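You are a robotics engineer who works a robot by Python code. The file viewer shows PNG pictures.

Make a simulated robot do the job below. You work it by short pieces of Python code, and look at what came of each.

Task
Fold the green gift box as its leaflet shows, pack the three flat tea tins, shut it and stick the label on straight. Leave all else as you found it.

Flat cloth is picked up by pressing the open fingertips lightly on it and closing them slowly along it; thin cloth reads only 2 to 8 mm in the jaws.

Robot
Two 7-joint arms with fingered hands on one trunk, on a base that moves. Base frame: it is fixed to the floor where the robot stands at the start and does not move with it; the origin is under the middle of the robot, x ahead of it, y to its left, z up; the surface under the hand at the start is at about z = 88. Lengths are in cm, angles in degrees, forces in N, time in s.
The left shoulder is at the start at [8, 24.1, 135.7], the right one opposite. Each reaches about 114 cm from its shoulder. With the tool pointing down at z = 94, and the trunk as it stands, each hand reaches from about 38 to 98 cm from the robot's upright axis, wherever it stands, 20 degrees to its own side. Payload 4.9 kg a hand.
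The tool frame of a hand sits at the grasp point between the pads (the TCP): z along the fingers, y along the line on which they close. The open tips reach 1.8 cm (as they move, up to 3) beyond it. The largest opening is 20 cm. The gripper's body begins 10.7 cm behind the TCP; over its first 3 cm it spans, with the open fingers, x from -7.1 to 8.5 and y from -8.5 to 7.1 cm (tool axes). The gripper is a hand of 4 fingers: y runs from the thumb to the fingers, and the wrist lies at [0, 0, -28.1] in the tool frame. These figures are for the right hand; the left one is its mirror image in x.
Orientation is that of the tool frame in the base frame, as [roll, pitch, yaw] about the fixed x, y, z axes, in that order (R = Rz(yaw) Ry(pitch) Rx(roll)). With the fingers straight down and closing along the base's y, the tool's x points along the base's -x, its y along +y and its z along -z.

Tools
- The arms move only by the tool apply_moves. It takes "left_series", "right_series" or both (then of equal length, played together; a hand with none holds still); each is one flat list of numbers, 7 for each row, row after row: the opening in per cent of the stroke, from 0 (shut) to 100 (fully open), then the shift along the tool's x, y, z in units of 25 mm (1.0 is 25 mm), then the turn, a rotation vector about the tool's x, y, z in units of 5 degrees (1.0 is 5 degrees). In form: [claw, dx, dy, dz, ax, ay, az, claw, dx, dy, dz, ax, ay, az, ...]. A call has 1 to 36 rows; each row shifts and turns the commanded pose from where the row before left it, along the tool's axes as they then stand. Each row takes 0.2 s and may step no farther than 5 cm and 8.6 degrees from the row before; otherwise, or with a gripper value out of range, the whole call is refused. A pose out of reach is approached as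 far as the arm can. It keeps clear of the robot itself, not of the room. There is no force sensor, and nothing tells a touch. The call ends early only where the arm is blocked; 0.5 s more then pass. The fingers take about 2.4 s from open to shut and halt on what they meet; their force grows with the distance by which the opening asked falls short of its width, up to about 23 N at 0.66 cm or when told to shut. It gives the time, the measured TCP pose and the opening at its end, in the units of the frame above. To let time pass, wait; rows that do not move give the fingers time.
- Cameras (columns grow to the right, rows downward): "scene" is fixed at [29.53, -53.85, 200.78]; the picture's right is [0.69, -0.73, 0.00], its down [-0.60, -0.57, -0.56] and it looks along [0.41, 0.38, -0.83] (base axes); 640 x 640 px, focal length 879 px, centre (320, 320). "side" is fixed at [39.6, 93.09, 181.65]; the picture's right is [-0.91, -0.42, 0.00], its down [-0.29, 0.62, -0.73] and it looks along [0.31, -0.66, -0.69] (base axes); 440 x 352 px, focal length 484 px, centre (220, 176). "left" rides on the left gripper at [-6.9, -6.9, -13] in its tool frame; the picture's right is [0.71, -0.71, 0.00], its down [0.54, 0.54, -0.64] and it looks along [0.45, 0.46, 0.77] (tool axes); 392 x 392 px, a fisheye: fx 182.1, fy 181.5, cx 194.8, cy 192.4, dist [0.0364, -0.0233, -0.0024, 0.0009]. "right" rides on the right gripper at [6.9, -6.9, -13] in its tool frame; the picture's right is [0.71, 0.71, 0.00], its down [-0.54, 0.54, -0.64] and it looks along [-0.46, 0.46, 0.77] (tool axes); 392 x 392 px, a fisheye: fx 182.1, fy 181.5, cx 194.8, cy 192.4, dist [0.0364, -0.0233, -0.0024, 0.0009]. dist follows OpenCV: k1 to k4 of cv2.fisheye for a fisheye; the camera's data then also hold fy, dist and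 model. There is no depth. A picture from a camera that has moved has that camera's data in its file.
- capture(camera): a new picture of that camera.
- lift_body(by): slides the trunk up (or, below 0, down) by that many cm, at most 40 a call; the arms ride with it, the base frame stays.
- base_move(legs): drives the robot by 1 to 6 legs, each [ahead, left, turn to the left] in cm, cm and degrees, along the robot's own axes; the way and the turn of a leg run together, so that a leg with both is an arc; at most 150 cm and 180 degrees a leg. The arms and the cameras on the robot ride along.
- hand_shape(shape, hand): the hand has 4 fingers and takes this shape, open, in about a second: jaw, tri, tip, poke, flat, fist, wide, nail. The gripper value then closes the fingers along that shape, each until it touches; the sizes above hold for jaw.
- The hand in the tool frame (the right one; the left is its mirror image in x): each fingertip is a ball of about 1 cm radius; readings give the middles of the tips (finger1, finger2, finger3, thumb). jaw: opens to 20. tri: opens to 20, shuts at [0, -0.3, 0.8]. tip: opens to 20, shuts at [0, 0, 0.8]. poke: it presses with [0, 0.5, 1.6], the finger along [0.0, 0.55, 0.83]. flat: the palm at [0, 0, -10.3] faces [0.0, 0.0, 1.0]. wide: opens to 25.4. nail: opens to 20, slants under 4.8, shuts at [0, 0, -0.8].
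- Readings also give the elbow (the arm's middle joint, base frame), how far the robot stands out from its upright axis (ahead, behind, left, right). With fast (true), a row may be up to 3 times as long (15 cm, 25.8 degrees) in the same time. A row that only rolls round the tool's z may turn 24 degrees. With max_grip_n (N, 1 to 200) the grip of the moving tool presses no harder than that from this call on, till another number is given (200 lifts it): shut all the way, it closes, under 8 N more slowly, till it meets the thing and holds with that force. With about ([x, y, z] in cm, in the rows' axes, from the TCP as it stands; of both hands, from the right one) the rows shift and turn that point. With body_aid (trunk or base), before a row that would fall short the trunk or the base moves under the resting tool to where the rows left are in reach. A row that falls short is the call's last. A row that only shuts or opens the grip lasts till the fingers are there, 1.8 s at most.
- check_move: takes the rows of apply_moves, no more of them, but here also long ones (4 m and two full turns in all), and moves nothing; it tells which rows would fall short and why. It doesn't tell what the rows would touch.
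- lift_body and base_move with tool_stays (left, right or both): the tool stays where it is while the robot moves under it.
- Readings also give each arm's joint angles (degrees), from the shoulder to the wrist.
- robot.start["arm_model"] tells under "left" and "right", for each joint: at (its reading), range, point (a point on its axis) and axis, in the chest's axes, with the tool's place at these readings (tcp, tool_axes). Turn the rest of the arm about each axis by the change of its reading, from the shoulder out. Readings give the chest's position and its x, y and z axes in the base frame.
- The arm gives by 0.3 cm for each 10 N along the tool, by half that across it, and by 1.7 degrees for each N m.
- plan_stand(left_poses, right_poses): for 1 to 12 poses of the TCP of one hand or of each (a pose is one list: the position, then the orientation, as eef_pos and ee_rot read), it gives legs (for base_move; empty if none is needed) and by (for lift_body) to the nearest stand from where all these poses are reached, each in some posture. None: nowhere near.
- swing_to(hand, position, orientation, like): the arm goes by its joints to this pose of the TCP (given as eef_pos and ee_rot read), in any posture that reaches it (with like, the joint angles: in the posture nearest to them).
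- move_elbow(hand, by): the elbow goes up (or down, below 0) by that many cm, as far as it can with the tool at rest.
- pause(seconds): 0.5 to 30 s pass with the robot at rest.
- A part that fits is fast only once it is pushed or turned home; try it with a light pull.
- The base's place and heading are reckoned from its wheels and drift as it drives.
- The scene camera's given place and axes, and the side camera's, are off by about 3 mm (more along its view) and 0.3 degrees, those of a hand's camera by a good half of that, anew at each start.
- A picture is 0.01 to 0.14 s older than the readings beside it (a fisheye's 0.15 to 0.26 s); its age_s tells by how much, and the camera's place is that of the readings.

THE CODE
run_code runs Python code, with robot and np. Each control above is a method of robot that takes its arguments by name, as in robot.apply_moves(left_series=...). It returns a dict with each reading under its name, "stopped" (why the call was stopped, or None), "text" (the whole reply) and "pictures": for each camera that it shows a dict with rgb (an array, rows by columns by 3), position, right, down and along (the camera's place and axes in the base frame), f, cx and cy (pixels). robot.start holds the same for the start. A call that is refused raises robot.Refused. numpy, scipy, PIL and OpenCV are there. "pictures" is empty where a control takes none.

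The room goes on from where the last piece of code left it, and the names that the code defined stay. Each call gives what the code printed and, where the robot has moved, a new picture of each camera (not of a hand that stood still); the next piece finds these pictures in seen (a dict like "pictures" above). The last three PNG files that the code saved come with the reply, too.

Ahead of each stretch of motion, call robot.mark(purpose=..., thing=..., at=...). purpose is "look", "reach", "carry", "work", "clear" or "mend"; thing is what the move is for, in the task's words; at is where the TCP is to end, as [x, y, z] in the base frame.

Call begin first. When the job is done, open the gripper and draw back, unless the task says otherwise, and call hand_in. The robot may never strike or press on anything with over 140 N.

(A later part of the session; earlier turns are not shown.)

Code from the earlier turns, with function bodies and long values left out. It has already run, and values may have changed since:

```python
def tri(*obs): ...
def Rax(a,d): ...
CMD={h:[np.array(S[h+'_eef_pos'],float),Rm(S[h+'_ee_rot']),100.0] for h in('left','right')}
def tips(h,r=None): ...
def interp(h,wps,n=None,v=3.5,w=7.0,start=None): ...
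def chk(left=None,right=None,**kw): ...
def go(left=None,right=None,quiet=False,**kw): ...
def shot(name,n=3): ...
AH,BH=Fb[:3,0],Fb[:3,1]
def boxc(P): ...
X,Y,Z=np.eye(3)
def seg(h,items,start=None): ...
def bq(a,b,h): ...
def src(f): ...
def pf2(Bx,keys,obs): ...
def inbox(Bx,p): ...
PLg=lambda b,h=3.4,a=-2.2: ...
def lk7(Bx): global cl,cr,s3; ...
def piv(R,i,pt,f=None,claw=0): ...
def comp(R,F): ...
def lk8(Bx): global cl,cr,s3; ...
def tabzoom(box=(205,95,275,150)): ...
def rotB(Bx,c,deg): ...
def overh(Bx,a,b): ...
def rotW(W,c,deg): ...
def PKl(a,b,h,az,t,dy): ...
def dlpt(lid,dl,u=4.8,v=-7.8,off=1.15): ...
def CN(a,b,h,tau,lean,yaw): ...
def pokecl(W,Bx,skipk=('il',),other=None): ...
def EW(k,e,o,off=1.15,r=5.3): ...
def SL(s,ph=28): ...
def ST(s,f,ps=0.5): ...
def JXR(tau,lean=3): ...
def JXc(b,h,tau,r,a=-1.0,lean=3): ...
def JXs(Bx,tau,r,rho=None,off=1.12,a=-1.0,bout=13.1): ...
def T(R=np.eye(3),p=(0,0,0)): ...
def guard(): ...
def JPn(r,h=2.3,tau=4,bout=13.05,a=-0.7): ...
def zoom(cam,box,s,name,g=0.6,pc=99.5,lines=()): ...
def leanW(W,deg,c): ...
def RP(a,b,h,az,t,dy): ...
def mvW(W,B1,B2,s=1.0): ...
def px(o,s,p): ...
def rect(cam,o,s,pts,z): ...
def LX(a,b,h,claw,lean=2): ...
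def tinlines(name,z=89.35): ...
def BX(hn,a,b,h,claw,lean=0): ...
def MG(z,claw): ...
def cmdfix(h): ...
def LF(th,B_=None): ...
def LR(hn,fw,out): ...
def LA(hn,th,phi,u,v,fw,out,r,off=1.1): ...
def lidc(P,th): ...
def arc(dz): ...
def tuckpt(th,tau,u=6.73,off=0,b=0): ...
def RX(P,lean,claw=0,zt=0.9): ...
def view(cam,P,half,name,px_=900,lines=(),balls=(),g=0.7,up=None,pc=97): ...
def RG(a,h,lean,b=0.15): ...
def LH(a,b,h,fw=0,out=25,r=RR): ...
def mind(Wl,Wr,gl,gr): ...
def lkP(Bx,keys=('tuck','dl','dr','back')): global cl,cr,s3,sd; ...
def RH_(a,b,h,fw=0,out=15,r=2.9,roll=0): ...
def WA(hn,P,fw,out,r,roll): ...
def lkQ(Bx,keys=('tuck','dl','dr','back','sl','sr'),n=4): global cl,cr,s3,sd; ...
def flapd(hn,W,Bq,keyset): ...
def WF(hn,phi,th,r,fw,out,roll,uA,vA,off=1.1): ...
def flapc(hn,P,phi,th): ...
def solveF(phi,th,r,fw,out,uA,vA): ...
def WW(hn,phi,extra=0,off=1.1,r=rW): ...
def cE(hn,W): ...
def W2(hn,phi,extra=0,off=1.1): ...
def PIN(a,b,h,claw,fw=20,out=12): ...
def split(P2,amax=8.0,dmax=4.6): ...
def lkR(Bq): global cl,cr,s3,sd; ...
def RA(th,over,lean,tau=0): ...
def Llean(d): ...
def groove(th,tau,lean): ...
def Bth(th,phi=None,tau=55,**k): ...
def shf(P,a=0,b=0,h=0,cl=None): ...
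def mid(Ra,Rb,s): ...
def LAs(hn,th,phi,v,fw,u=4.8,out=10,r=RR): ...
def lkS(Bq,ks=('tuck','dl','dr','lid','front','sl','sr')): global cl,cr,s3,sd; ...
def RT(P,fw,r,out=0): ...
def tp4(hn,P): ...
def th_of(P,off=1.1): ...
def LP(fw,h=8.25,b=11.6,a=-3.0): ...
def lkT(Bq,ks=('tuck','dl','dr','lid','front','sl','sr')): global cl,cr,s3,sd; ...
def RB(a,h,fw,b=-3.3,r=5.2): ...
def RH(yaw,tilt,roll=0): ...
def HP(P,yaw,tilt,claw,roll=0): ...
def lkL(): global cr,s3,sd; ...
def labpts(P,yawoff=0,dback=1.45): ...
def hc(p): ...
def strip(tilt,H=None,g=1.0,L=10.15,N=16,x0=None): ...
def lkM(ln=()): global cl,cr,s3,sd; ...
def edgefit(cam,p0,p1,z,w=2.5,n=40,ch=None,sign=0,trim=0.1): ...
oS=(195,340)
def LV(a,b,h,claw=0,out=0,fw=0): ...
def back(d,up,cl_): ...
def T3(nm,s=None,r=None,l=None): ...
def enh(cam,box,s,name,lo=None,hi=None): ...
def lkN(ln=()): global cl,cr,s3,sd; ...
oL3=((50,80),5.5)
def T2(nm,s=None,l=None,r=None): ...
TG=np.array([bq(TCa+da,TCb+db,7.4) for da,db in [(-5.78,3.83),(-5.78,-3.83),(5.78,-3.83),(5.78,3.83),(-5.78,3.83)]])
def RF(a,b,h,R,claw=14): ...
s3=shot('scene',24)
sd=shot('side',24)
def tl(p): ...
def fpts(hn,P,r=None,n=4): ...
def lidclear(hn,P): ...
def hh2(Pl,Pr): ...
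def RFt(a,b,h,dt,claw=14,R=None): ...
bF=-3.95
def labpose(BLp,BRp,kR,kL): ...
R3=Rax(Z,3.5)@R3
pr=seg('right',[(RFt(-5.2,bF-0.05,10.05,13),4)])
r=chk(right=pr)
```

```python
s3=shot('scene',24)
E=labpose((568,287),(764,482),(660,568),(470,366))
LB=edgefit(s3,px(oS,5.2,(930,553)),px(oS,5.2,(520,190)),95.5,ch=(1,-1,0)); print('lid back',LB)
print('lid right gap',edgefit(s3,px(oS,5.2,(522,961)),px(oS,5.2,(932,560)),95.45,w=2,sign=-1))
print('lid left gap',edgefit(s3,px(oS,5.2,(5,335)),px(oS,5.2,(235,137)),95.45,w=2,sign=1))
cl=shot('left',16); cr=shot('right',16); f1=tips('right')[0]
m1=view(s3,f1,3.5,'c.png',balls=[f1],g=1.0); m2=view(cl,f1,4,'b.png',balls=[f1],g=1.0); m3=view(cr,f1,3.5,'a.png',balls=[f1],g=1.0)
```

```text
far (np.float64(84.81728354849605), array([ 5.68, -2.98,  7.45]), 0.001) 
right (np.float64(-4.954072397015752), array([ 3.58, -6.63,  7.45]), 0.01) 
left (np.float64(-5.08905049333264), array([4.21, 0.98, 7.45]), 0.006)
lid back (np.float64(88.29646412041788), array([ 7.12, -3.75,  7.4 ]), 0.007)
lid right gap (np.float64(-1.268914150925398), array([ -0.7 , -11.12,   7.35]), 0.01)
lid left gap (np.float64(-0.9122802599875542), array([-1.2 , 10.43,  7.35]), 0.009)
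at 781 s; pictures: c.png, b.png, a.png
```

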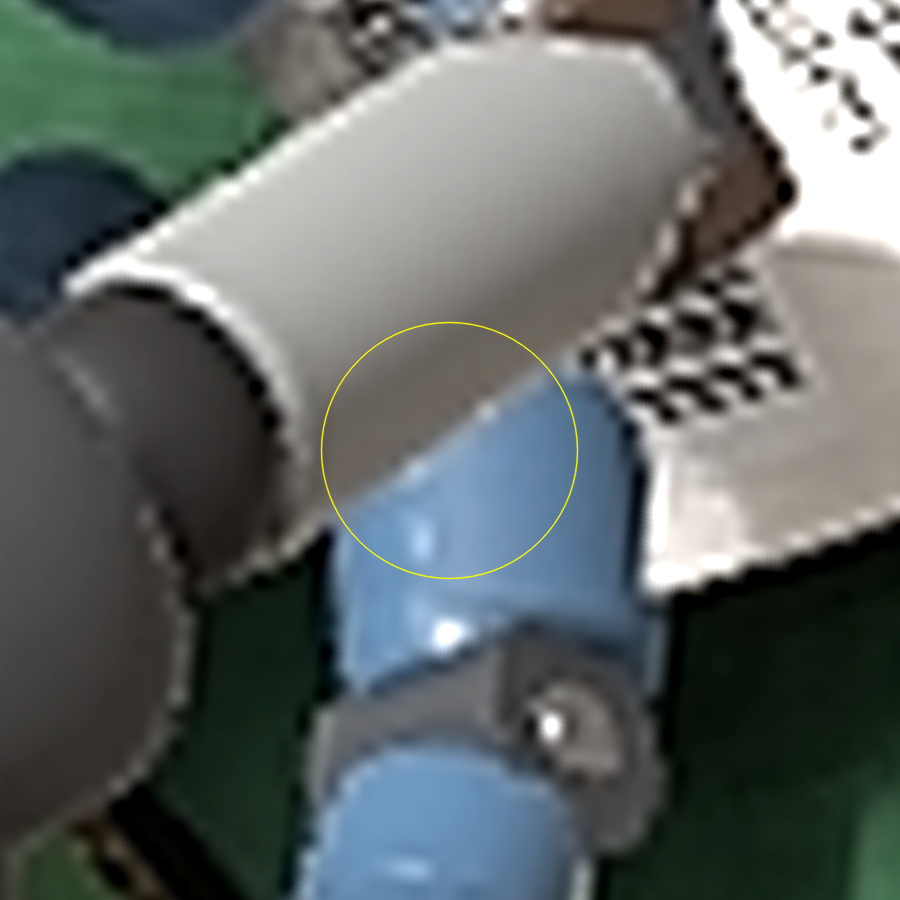

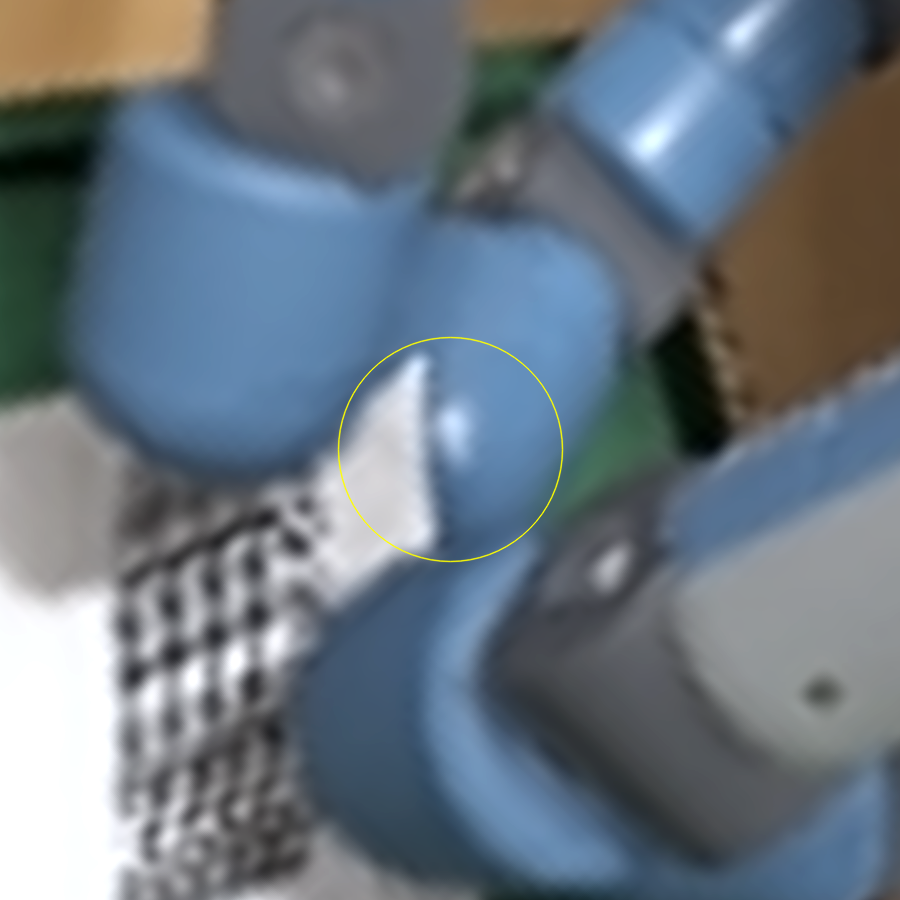

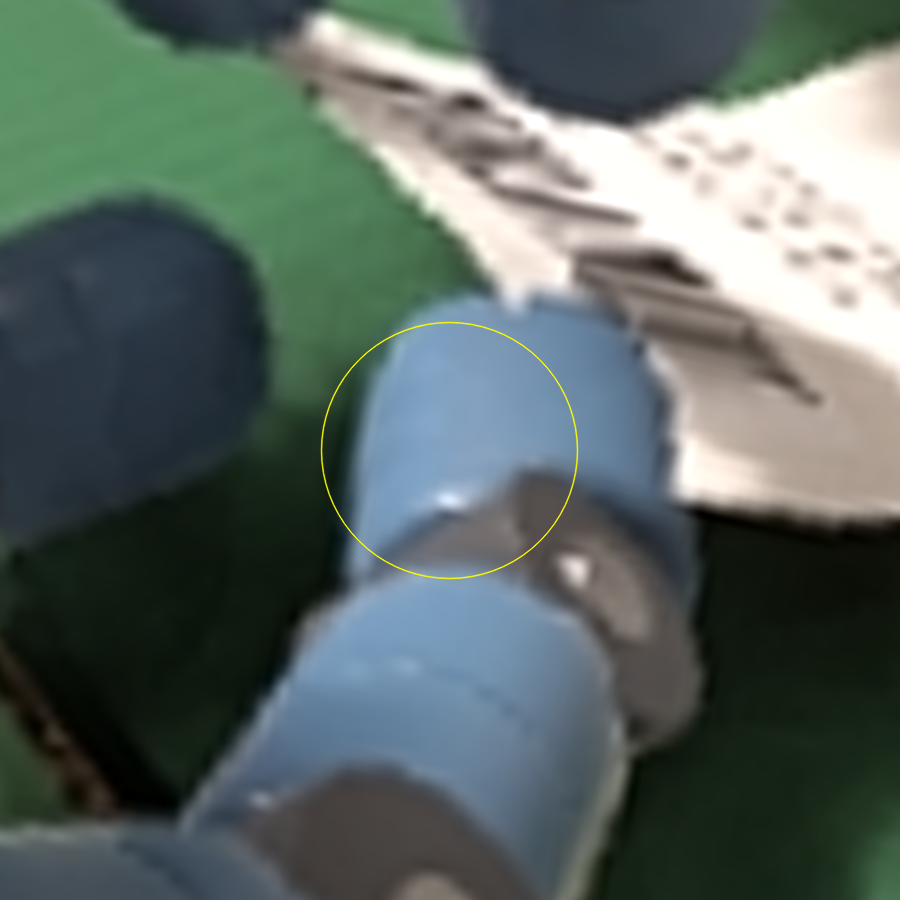

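```python
Rr_=CMD['right'][1]; lk=Rr_@np.array([1.9,0,-1.85]); lk/=np.linalg.norm(lk); print('link dir',np.round([lk@AH,lk@BH,lk[2]],2))
pl=interp('left',[LV(3.8,6.0,10.0)],v=2.4)+[LV(3.8,6.0,h) for h in (9.2,8.7,8.4,8.2)]
print([hh2(P,CMD['right']) for P in pl])
r=chk(left=pl)
def lkO(BLp,BRp,kR,kL,show=True):
    global s3,cr,cl,sd
    s3=shot('scene',16); cr=shot('right',6); cl=shot('left',6)
    print('R',[boxc(p).round(2).tolist() for p in tips('right')],'\nL',boxc(np.mean(tips('left'),0)).round(2))
    E=labpose(BLp,BRp,kR,kL)
    LB=edgefit(s3,px(oS,5.2,(930,553)),px(oS,5.2,(690,340)),95.5,ch=(1,-1,0)); print('lid back',LB)
    LRg=edgefit(s3,px(oS,5.2,(540,943)),px(oS,5.2,(932,560)),95.45,w=2,sign=-1); print('lid right gap',LRg)
    zoom(s3,(195,340,385,530),5.2,'c.png',lines=[TG],g=0.9); zoom(cr,(150,60,270,210),7.5,'a.png',g=0.9); zoom(cl,(50,80,230,230),5.5,'b.png',g=0.9)
if 'every row' in r['text']:
    robot.mark(purpose='mend',thing='box lid, to hold it',at=pl[-1][0].round(1).tolist())
    go(left=pl)
    lkO((568,287),(764,482),(660,568),(470,366))
```

```text
link dir [-0.61 -0.78  0.09]
[5.6, 4.7, 4.0, 3.8, 3.7, 3.7, 3.7, 3.7]
every row is in reach
left fingertips at the last pose, as now bent (base frame): [[68.0, -7.3, 96.1], [69.1, -8.3, 96.2], [70.1, -7.3, 96.2], [69.2, -6.3, 96.2]]
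t 783.0 stopped None
left jaw p [69.14 -7.27 97.57] err [0.09 0.1  0.47] rerr [-0.51 -0.69 -0.3 ] gap 0.0 q [7.2, 94.3, -120.6, 82.1, 98.8, -59.7, -19.7] elb [52.73, 26.02, 145.85]
   tips tool [[-1.08, -0.01, 0.98], [-0.12, 0.95, 0.95], [1.04, -0.11, 1.04], [-0.02, -1.01, 0.94]]
   tips base [[68.07, -7.24, 96.58], [69.01, -8.23, 96.63], [70.19, -7.19, 96.54], [69.15, -6.27, 96.62]]
R [[-5.28, -3.86, 9.92], [-6.44, -0.69, 9.43], [-4.73, 0.38, 11.98], [-3.68, -2.65, 12.49]] 
L [3.85 6.14 8.49]
far (np.float64(84.83184146477674), array([ 5.68, -2.98,  7.45]), 0.006) 
right (np.float64(-5.0201303900004195), array([ 3.58, -6.63,  7.45]), 0.01) 
left (np.float64(-4.853047775158568), array([4.21, 0.98, 7.45]), 0.006)
lid back (np.float64(88.31841992315879), array([ 7.09, -6.84,  7.4 ]), 0.005)
lid right gap (np.float64(-1.2837243319514262), array([ -0.38, -11.12,   7.35]), 0.01)
at 783 s; pictures: scene, left, side, c.png, a.png, b.png
```

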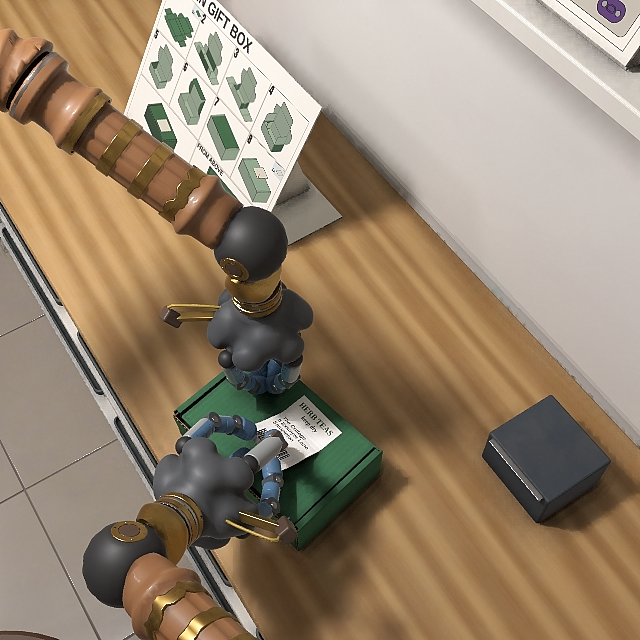

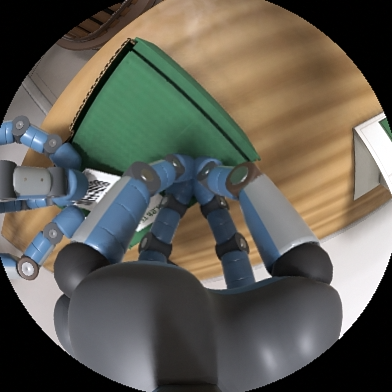

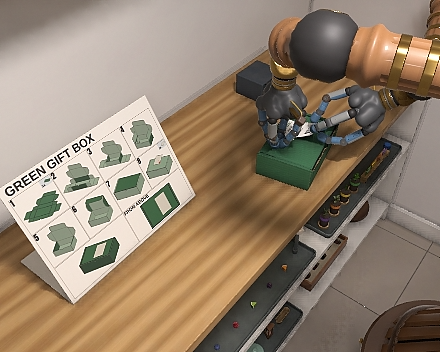

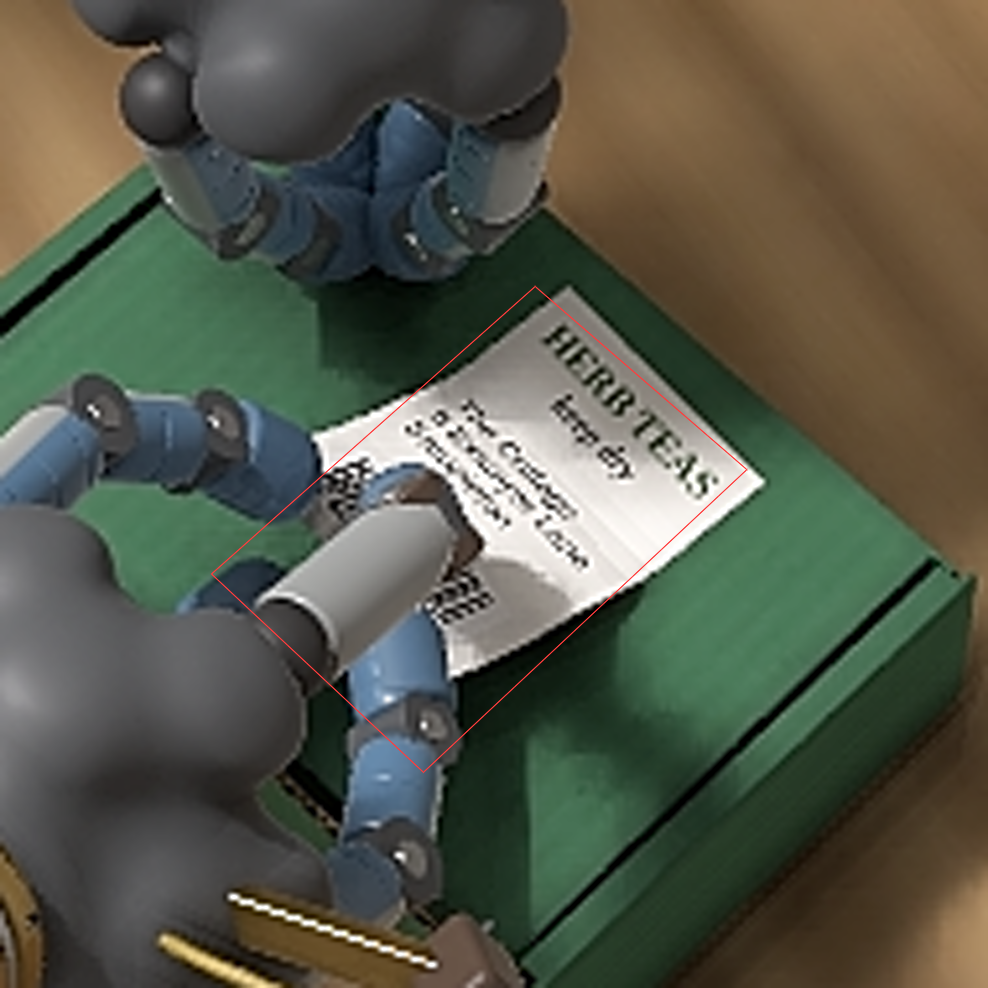

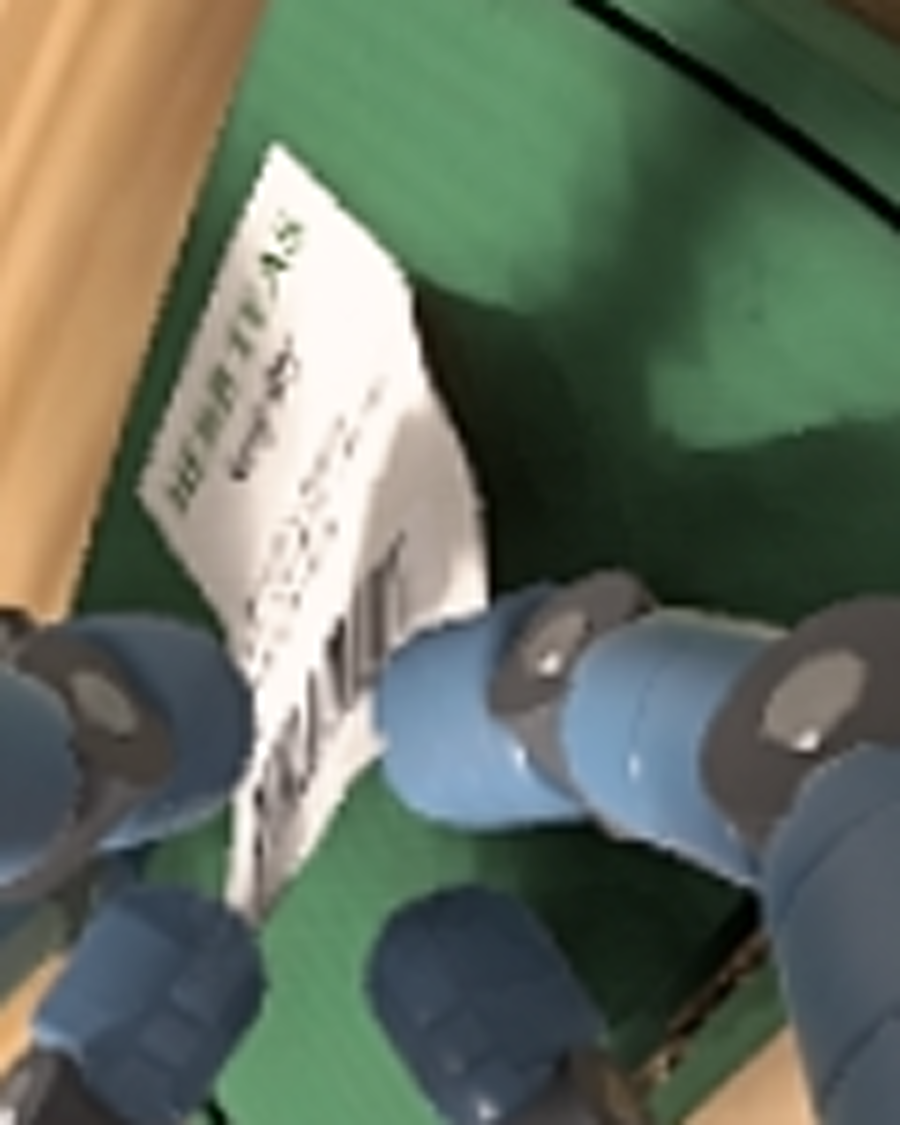

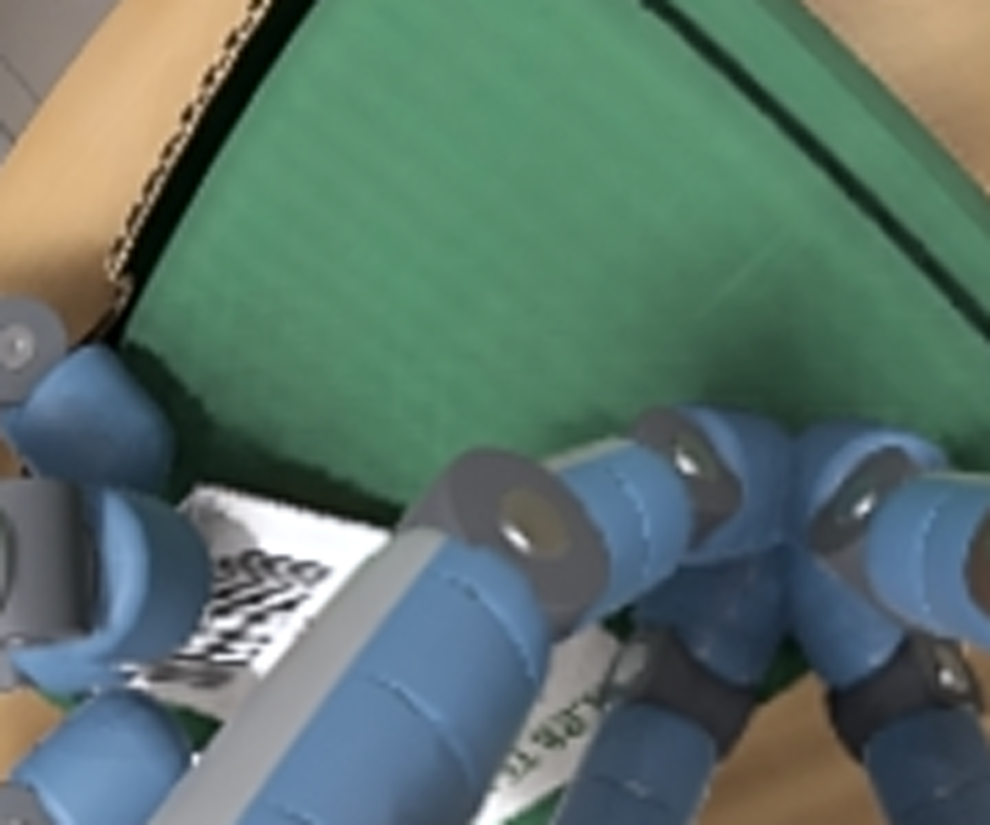

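```python
c1=CMD['right']
pr=seg('right',[(shf(c1,-0.15,-0.37,0),3)])
robot.mark(purpose='mend',thing='label',at=pr[-1][0].round(1).tolist())
go(right=pr)
lkO((568,287),(764,482),(660,568),(470,366))
```

```text
t 784.1 stopped None
right jaw p [ 59.24 -15.68  99.64] err [-0.12 -0.1  -0.07] rerr [ 0.16  0.18 -0.08] gap 2.9 q [57.9, 78.1, -133.7, 135.4, -9.8, -67.3, -48.3] elb [33.19, -59.18, 132.64]
   tips tool [[2.42, 0.02, 0.75], [-0.05, 2.36, 0.81], [-2.32, 0.04, 0.88], [0.03, -2.2, 0.75]]
   tips base [[59.54, -17.66, 98.09], [58.44, -14.48, 97.6], [60.17, -13.43, 100.15], [61.17, -16.48, 100.66]]
R [[-5.53, -4.46, 9.99], [-6.69, -1.3, 9.5], [-4.98, -0.22, 12.05], [-3.93, -3.25, 12.56]] 
L [3.85 6.13 8.49]
far (np.float64(84.78729245619415), array([ 5.68, -2.98,  7.45]), 0.001) 
right (np.float64(-5.013970610781399), array([ 3.58, -6.63,  7.45]), 0.01) 
left (np.float64(-4.988456959791418), array([4.21, 0.98, 7.45]), 0.007)
lid back (np.float64(88.3302277133807), array([ 7.09, -6.84,  7.4 ]), 0.004)
lid right gap (np.float64(-1.287179797557381), array([ -0.38, -11.12,   7.35]), 0.011)
at 784 s; pictures: scene, right, side, c.png, a.png, b.png
```

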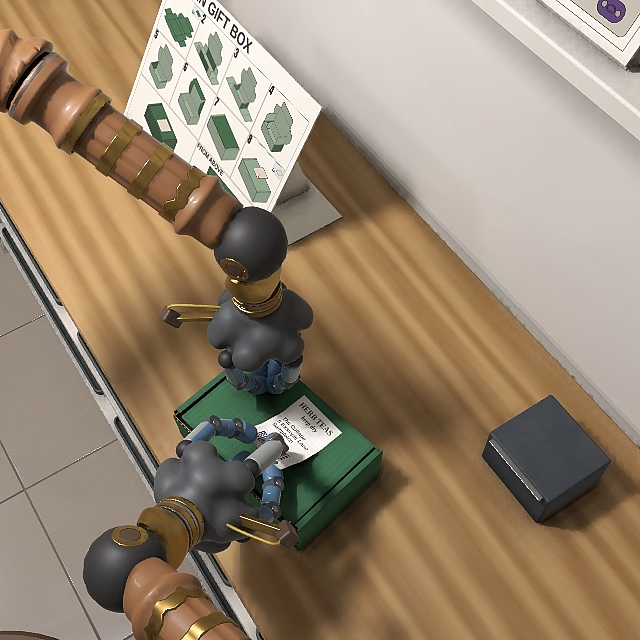

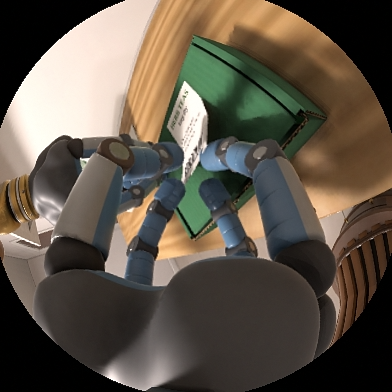

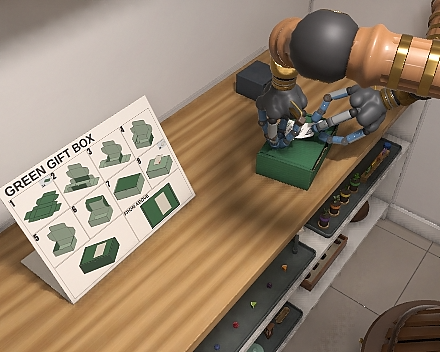

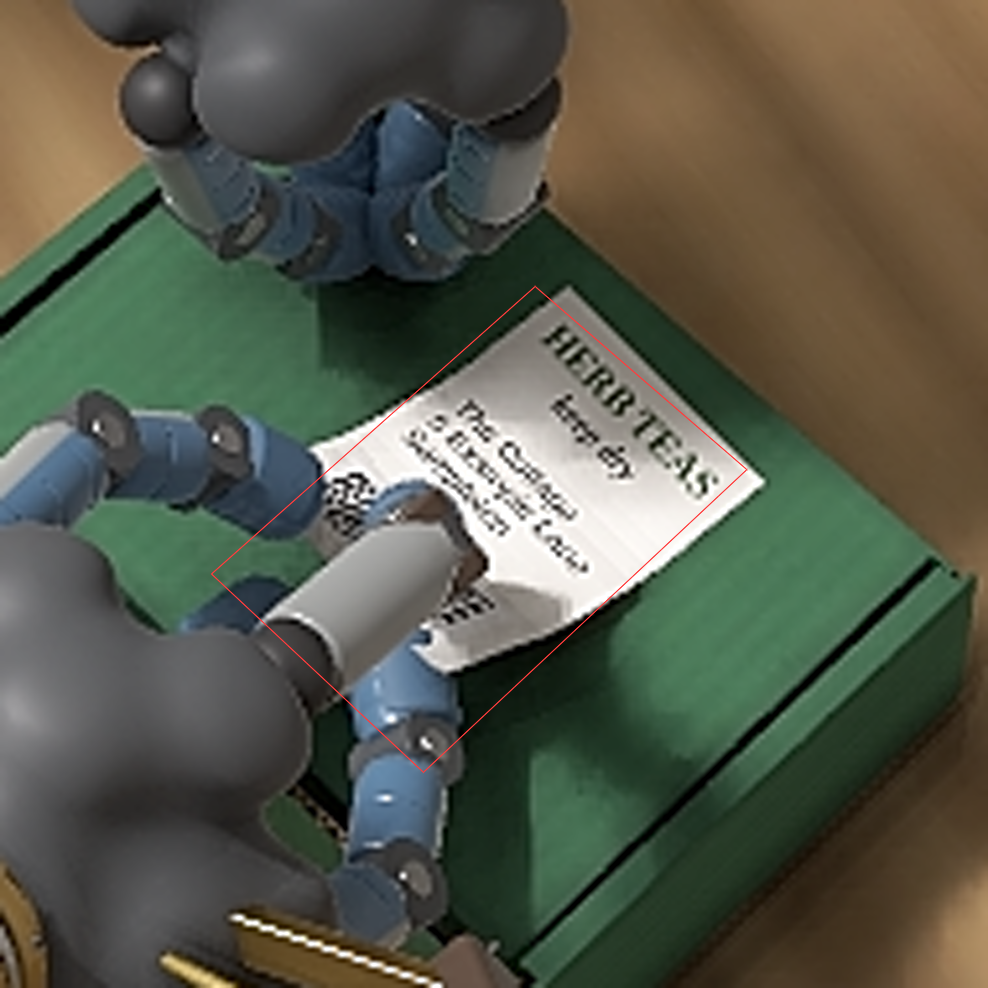

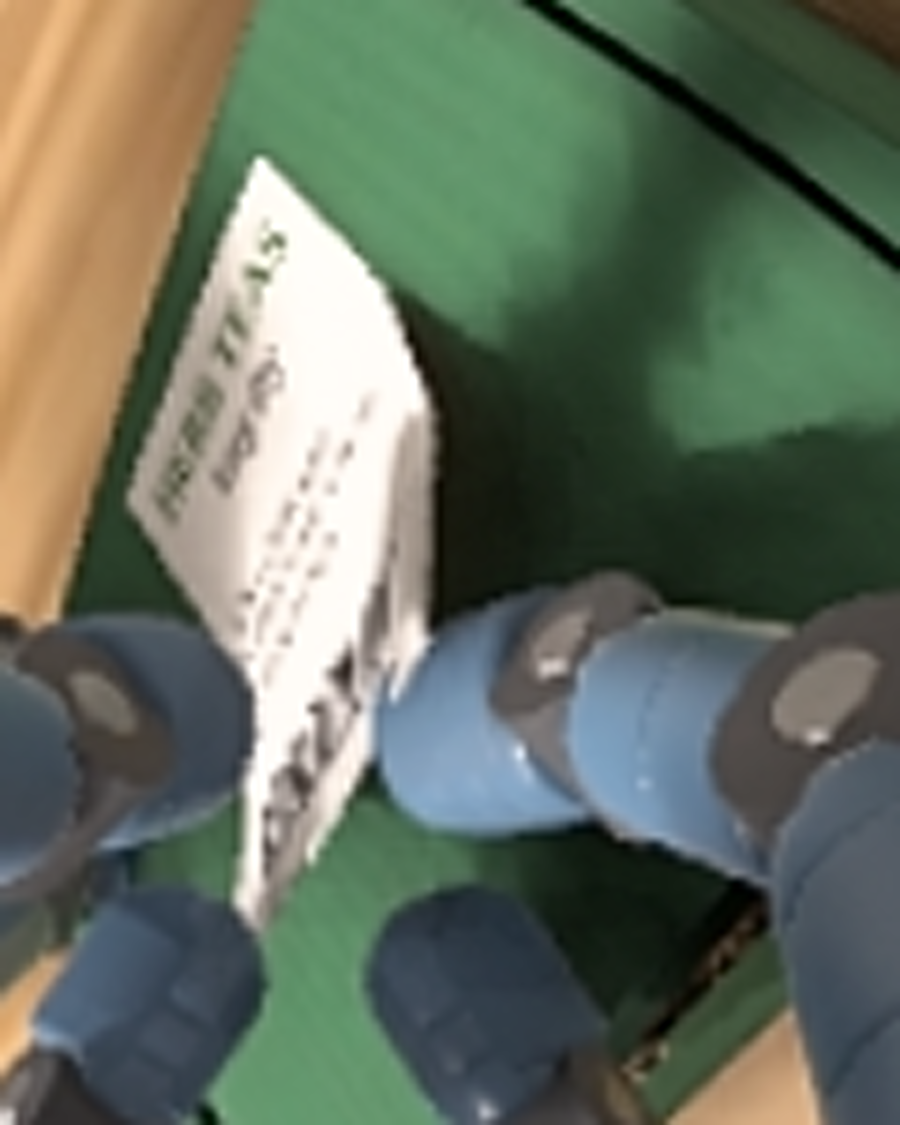

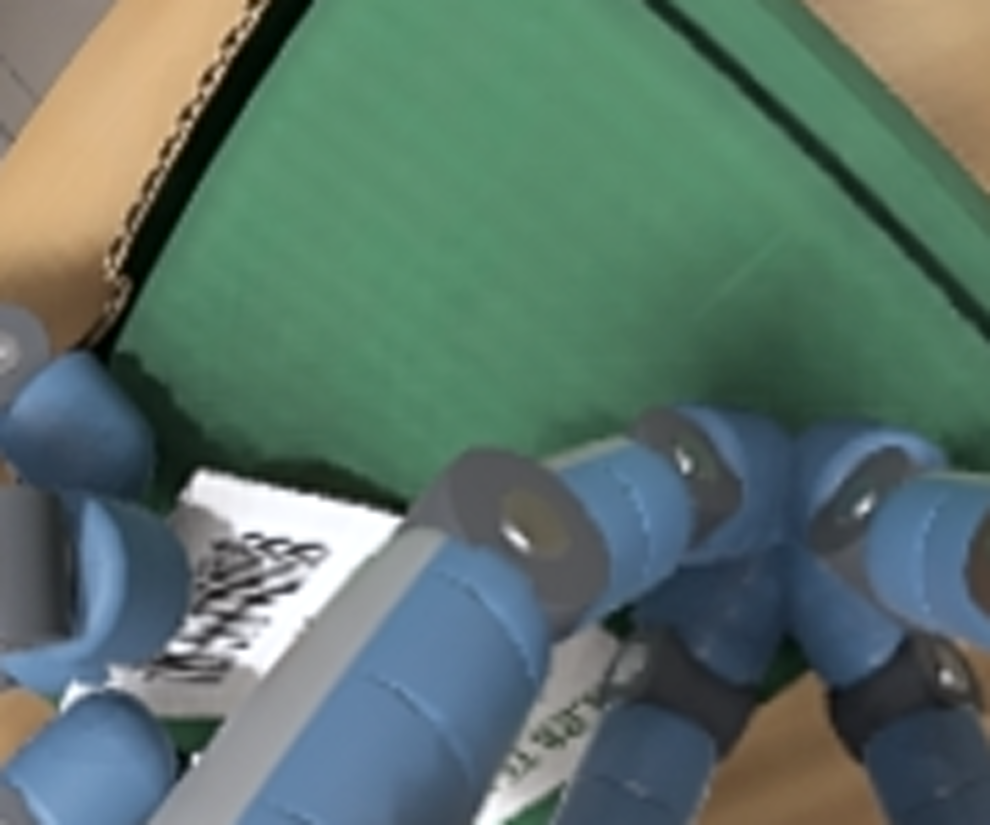

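```python
s3=shot('scene',24); cr=shot('right',16); cl=shot('left',16); sd=shot('side',16)
mp=np.mean(tips('right'),0)
m1=view(s3,mp,5,'c.png',balls=tips('right'),g=1.0); m2=view(cl,mp+1.0*BH,5,'b.png',balls=tips('right'),g=1.0); m3=view(cr,mp,4.5,'a.png',balls=tips('right'),g=1.0)
oR4=((150,60),7.5)
for nm,ob in [('FL',[(cr,px(*oR4,(243,930))),(cl,px(*oL3,(197,470)))]),('FR',[(s3,px(oS,5.2,(443,673))),(cr,px(*oR4,(395,700)))]),('bTL',[(s3,px(oS,5.2,(360,472))),(cl,px(*oL3,(330,548)))])]:
    p,e=tri(*ob); print(nm,boxc(p).round(2),np.round(e,2))
```

```text
FL [-4.15  1.04 10.49] [0.55 0.55]
FR [-5.62 -6.29 12.49] [0.15 0.15]
bTL [-2.06  0.23  9.03] [0.06 0.06]
at 784 s; pictures: c.png, b.png, a.png
```

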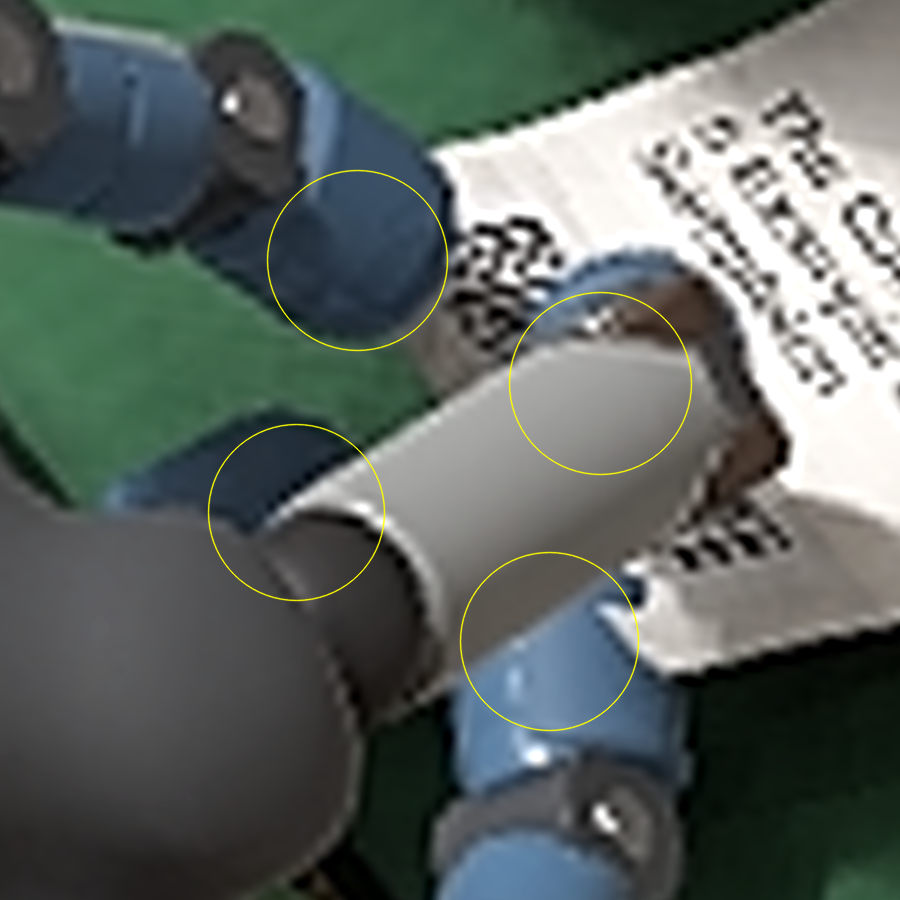

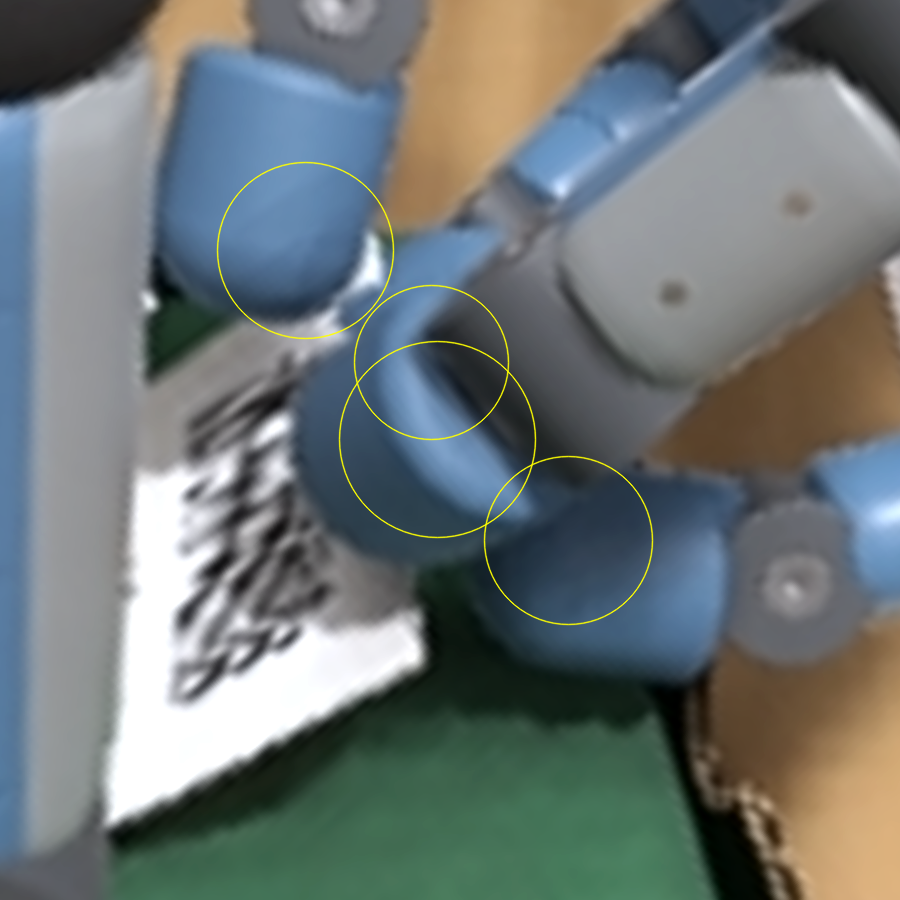

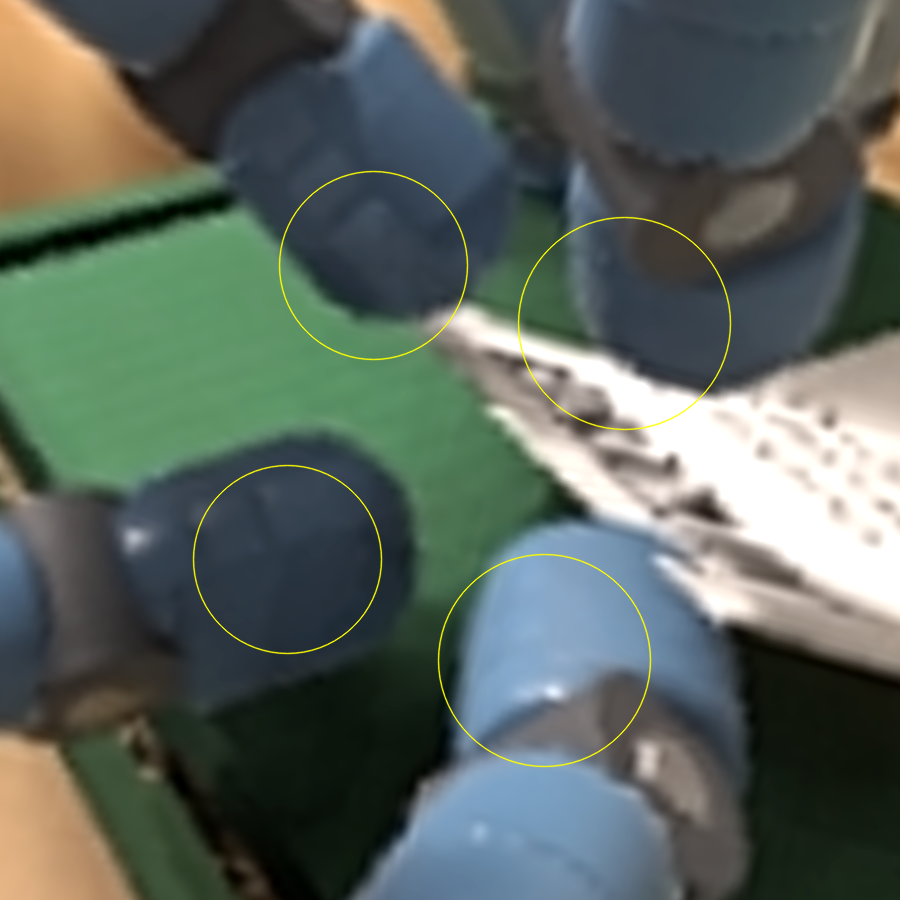

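```python
c1=CMD['right']; f1c=boxc(c1[0]+c1[1]@np.array([2.43,0,0.8])); print(f1c)
Rn=Rax(Z,-3)@Rax(BH,5)@c1[1]
W1=RF(-4.25,-4.05,9.7,Rn)
pr=seg('right',[(RF(-5.15,-4.25,9.8,mid(c1[1],Rn,0.3)),2),(W1,3)])
print([boxc(p).round(2).tolist() for p in tp4('right',W1)],lidclear('right',W1),hh2(CMD['left'],W1))
r=chk(right=pr)
def lkF():
    global s3,cr,cl
    s3=shot('scene',12); cr=shot('right',8); cl=shot('left',8); mp=np.mean(tips('right'),0)
    print('R',[boxc(p).round(2).tolist() for p in tips('right')],'\nL',boxc(np.mean(tips('left'),0)).round(2))
    zoom(s3,(195,340,385,530),5.2,'c.png',lines=[TG],g=0.9); view(cl,mp+1.0*BH,5.5,'b.png',balls=tips('right'),g=1.0); view(cr,mp+1.5*AH,6,'a.png',g=1.0)
if 'every row' in r['text']:
    robot.mark(purpose='mend',thing='label',at=pr[-1][0].round(1).tolist())
    go(right=pr)
    lkF()
```

```text
[-5.35 -4.37 10.05]
[[-4.24, -4.02, 9.71], [-5.37, -0.85, 9.29], [-3.38, 0.2, 11.83], [-2.25, -2.97, 12.25]] {'f1': 1.1, 'f2': 0.65, 'f3': 3.24, 'th': 3.67} 2.7
every row is in reach
right fingertips at the last pose, as now bent (base frame): [[60.8, -17.2, 97.8], [59.8, -14.1, 97.5], [61.8, -13.1, 99.9], [62.8, -16.2, 100.3]]
t 786.3 stopped None
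right jaw p [ 60.7  -15.3   99.34] err [-0.01 -0.02 -0.05] rerr [0.28 0.02 0.12] gap 2.9 q [55.5, 79.1, -129.6, 133.9, -0.1, -67.6, -48.4] elb [35.45, -58.02, 133.23]
   tips tool [[2.42, 0.02, 0.75], [-0.05, 2.36, 0.81], [-2.32, 0.04, 0.88], [0.03, -2.2, 0.75]]
   tips base [[60.77, -17.28, 97.76], [59.79, -14.05, 97.38], [61.78, -13.11, 99.77], [62.66, -16.2, 100.19]]
R [[-4.31, -4.06, 9.66], [-5.34, -0.84, 9.28], [-3.38, 0.13, 11.67], [-2.43, -2.95, 12.09]] 
L [3.86 6.13 8.49]
at 786 s; pictures: scene, right, side, c.png, b.png, a.png
```

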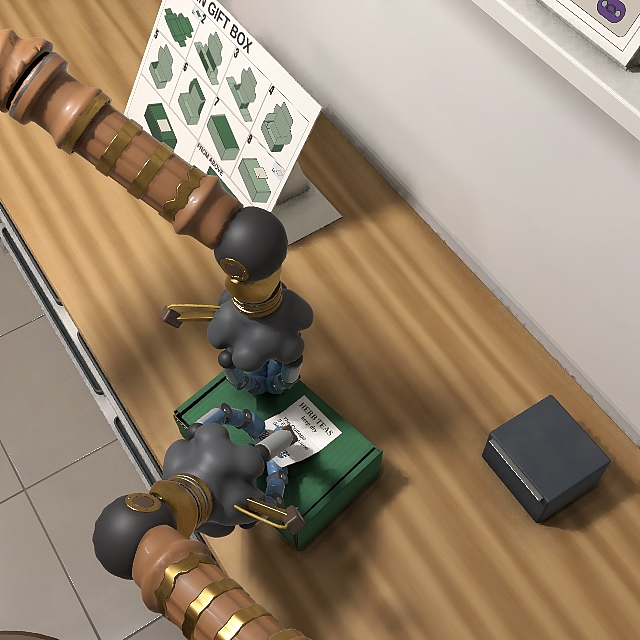

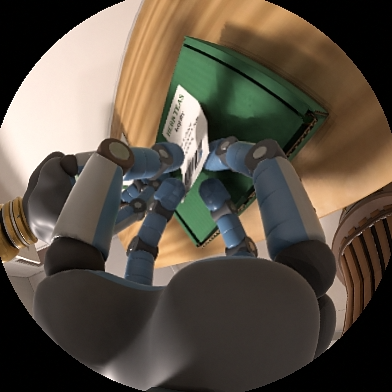

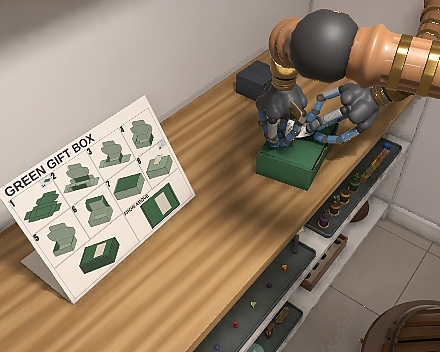

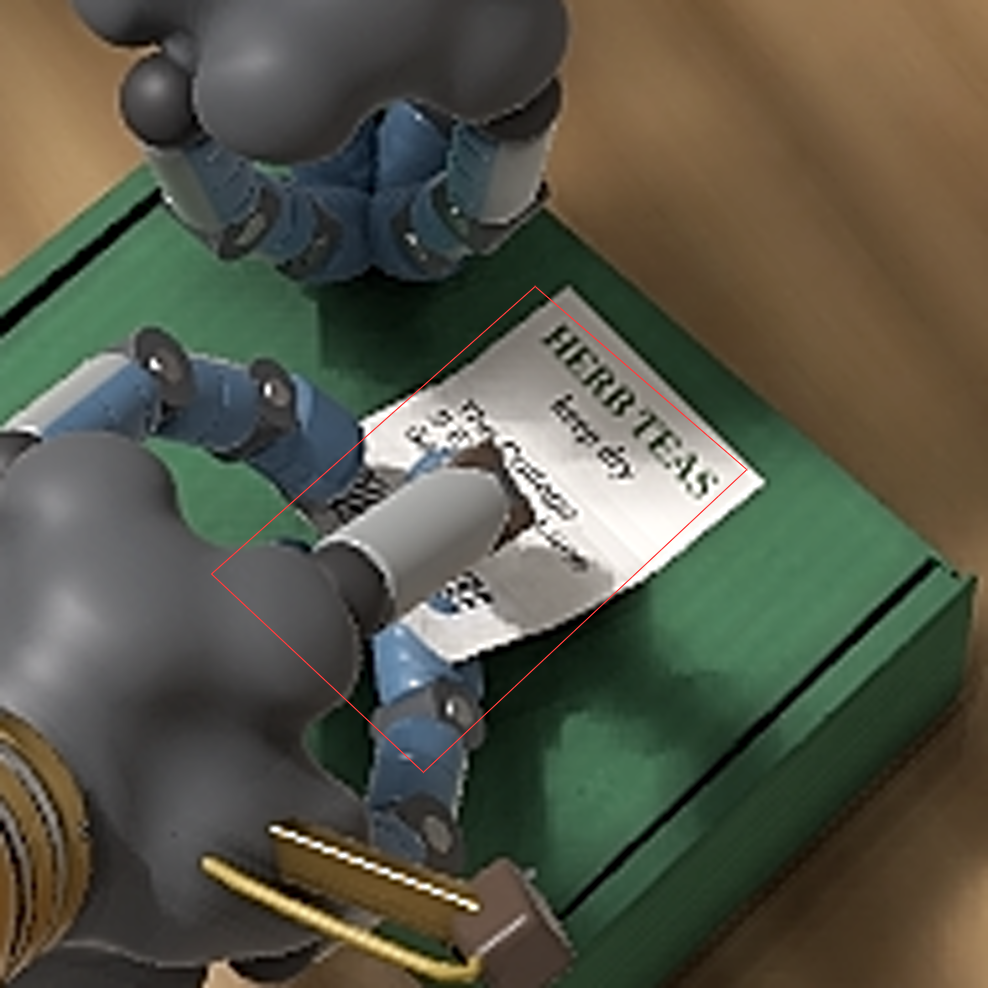

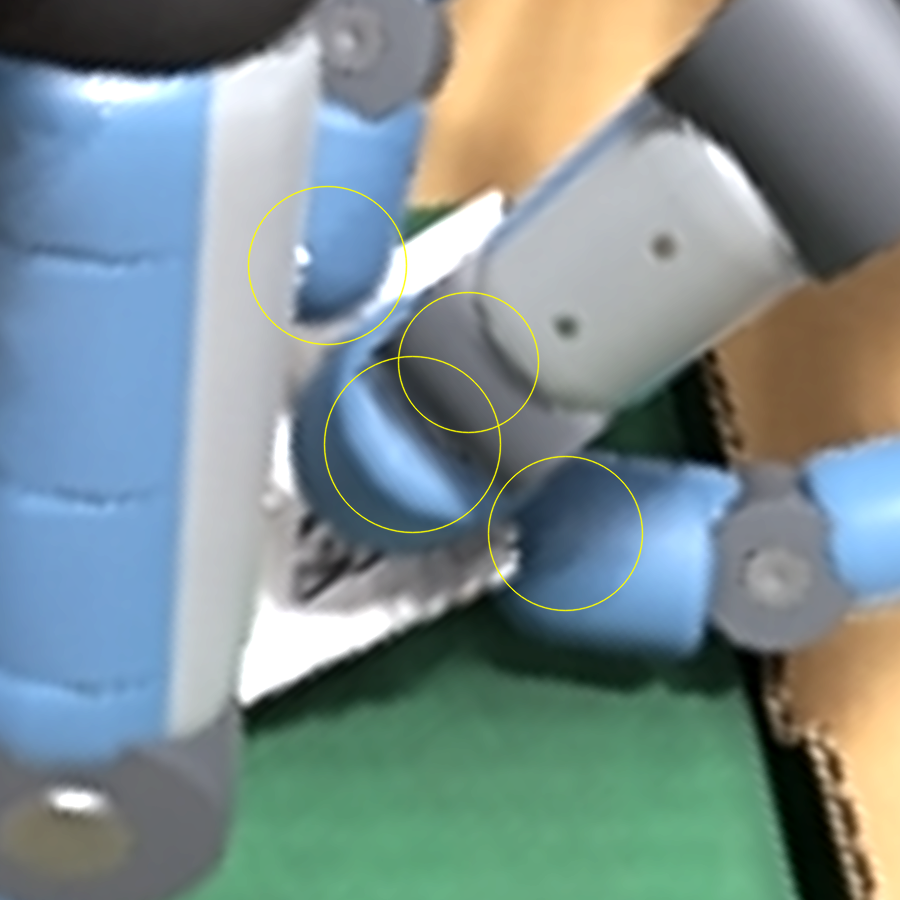

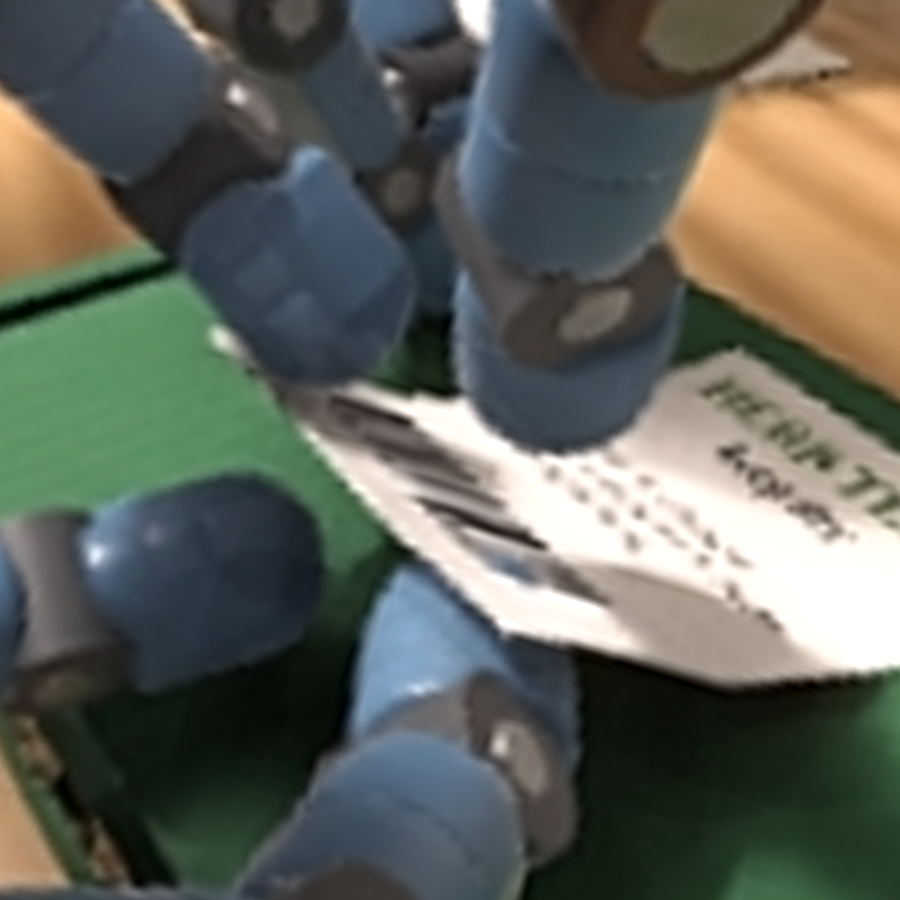

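```python
mp=np.mean(tips('right'),0)
m3=view(cr,mp+1.5*AH,6,'a.png',g=1.0); m2=view(cl,mp+1.0*BH,5.5,'b.png',g=1.0)
for nm,ob in [('FL',[(cr,m3((213,328))),(cl,m2((520,575)))]),('FR',[(s3,px(oS,5.2,(447,662))),(cr,m3((497,632)))]),('FR2',[(s3,px(oS,5.2,(447,662))),(cl,m2((500,190)))])]:
    p,e=tri(*ob); print(nm,boxc(p).round(2),np.round(e,2))
W2=HP(bq(-3.5,-2.4,10.3),-5.0,39,13)
print([boxc(p).round(2).tolist() for p in tp4('right',W2)],lidclear('right',W2),hh2(CMD['left'],W2))
pr=seg('right',[(W2,5)])
print([lidclear('right',P) for P in pr])
r=chk(right=pr)
```

```text
FL [-4.18  1.78 11.31] [0.28 0.28]
FR [-5.05 -6.2  12.15] [0.12 0.12]
FR2 [-4.9  -5.87 11.39] [0.02 0.02]
[[-4.63, -3.95, 9.04], [-4.41, -0.71, 9.04], [-2.37, -0.85, 11.56], [-2.59, -4.09, 11.56]] {'f1': 0.42, 'f2': 0.42, 'f3': 2.98, 'th': 2.98} 2.3
[{'f1': 1.0, 'f2': 0.64, 'f3': 3.16, 'th': 3.49}, {'f1': 0.85, 'f2': 0.59, 'f3': 3.12, 'th': 3.37}, {'f1': 0.71, 'f2': 0.53, 'f3': 3.08, 'th': 3.25}, {'f1': 0.56, 'f2': 0.48, 'f3': 3.03, 'th': 3.12}, {'f1': 0.42, 'f2': 0.42, 'f3': 2.98, 'th': 2.98}]
every row is in reach
right fingertips at the last pose, as now bent (base frame): [[60.4, -17.2, 97.1], [60.7, -13.9, 97.1], [62.8, -14.1, 99.7], [62.5, -17.3, 99.7]]
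at 786 s; pictures: scene, side, a.png, b.png
```

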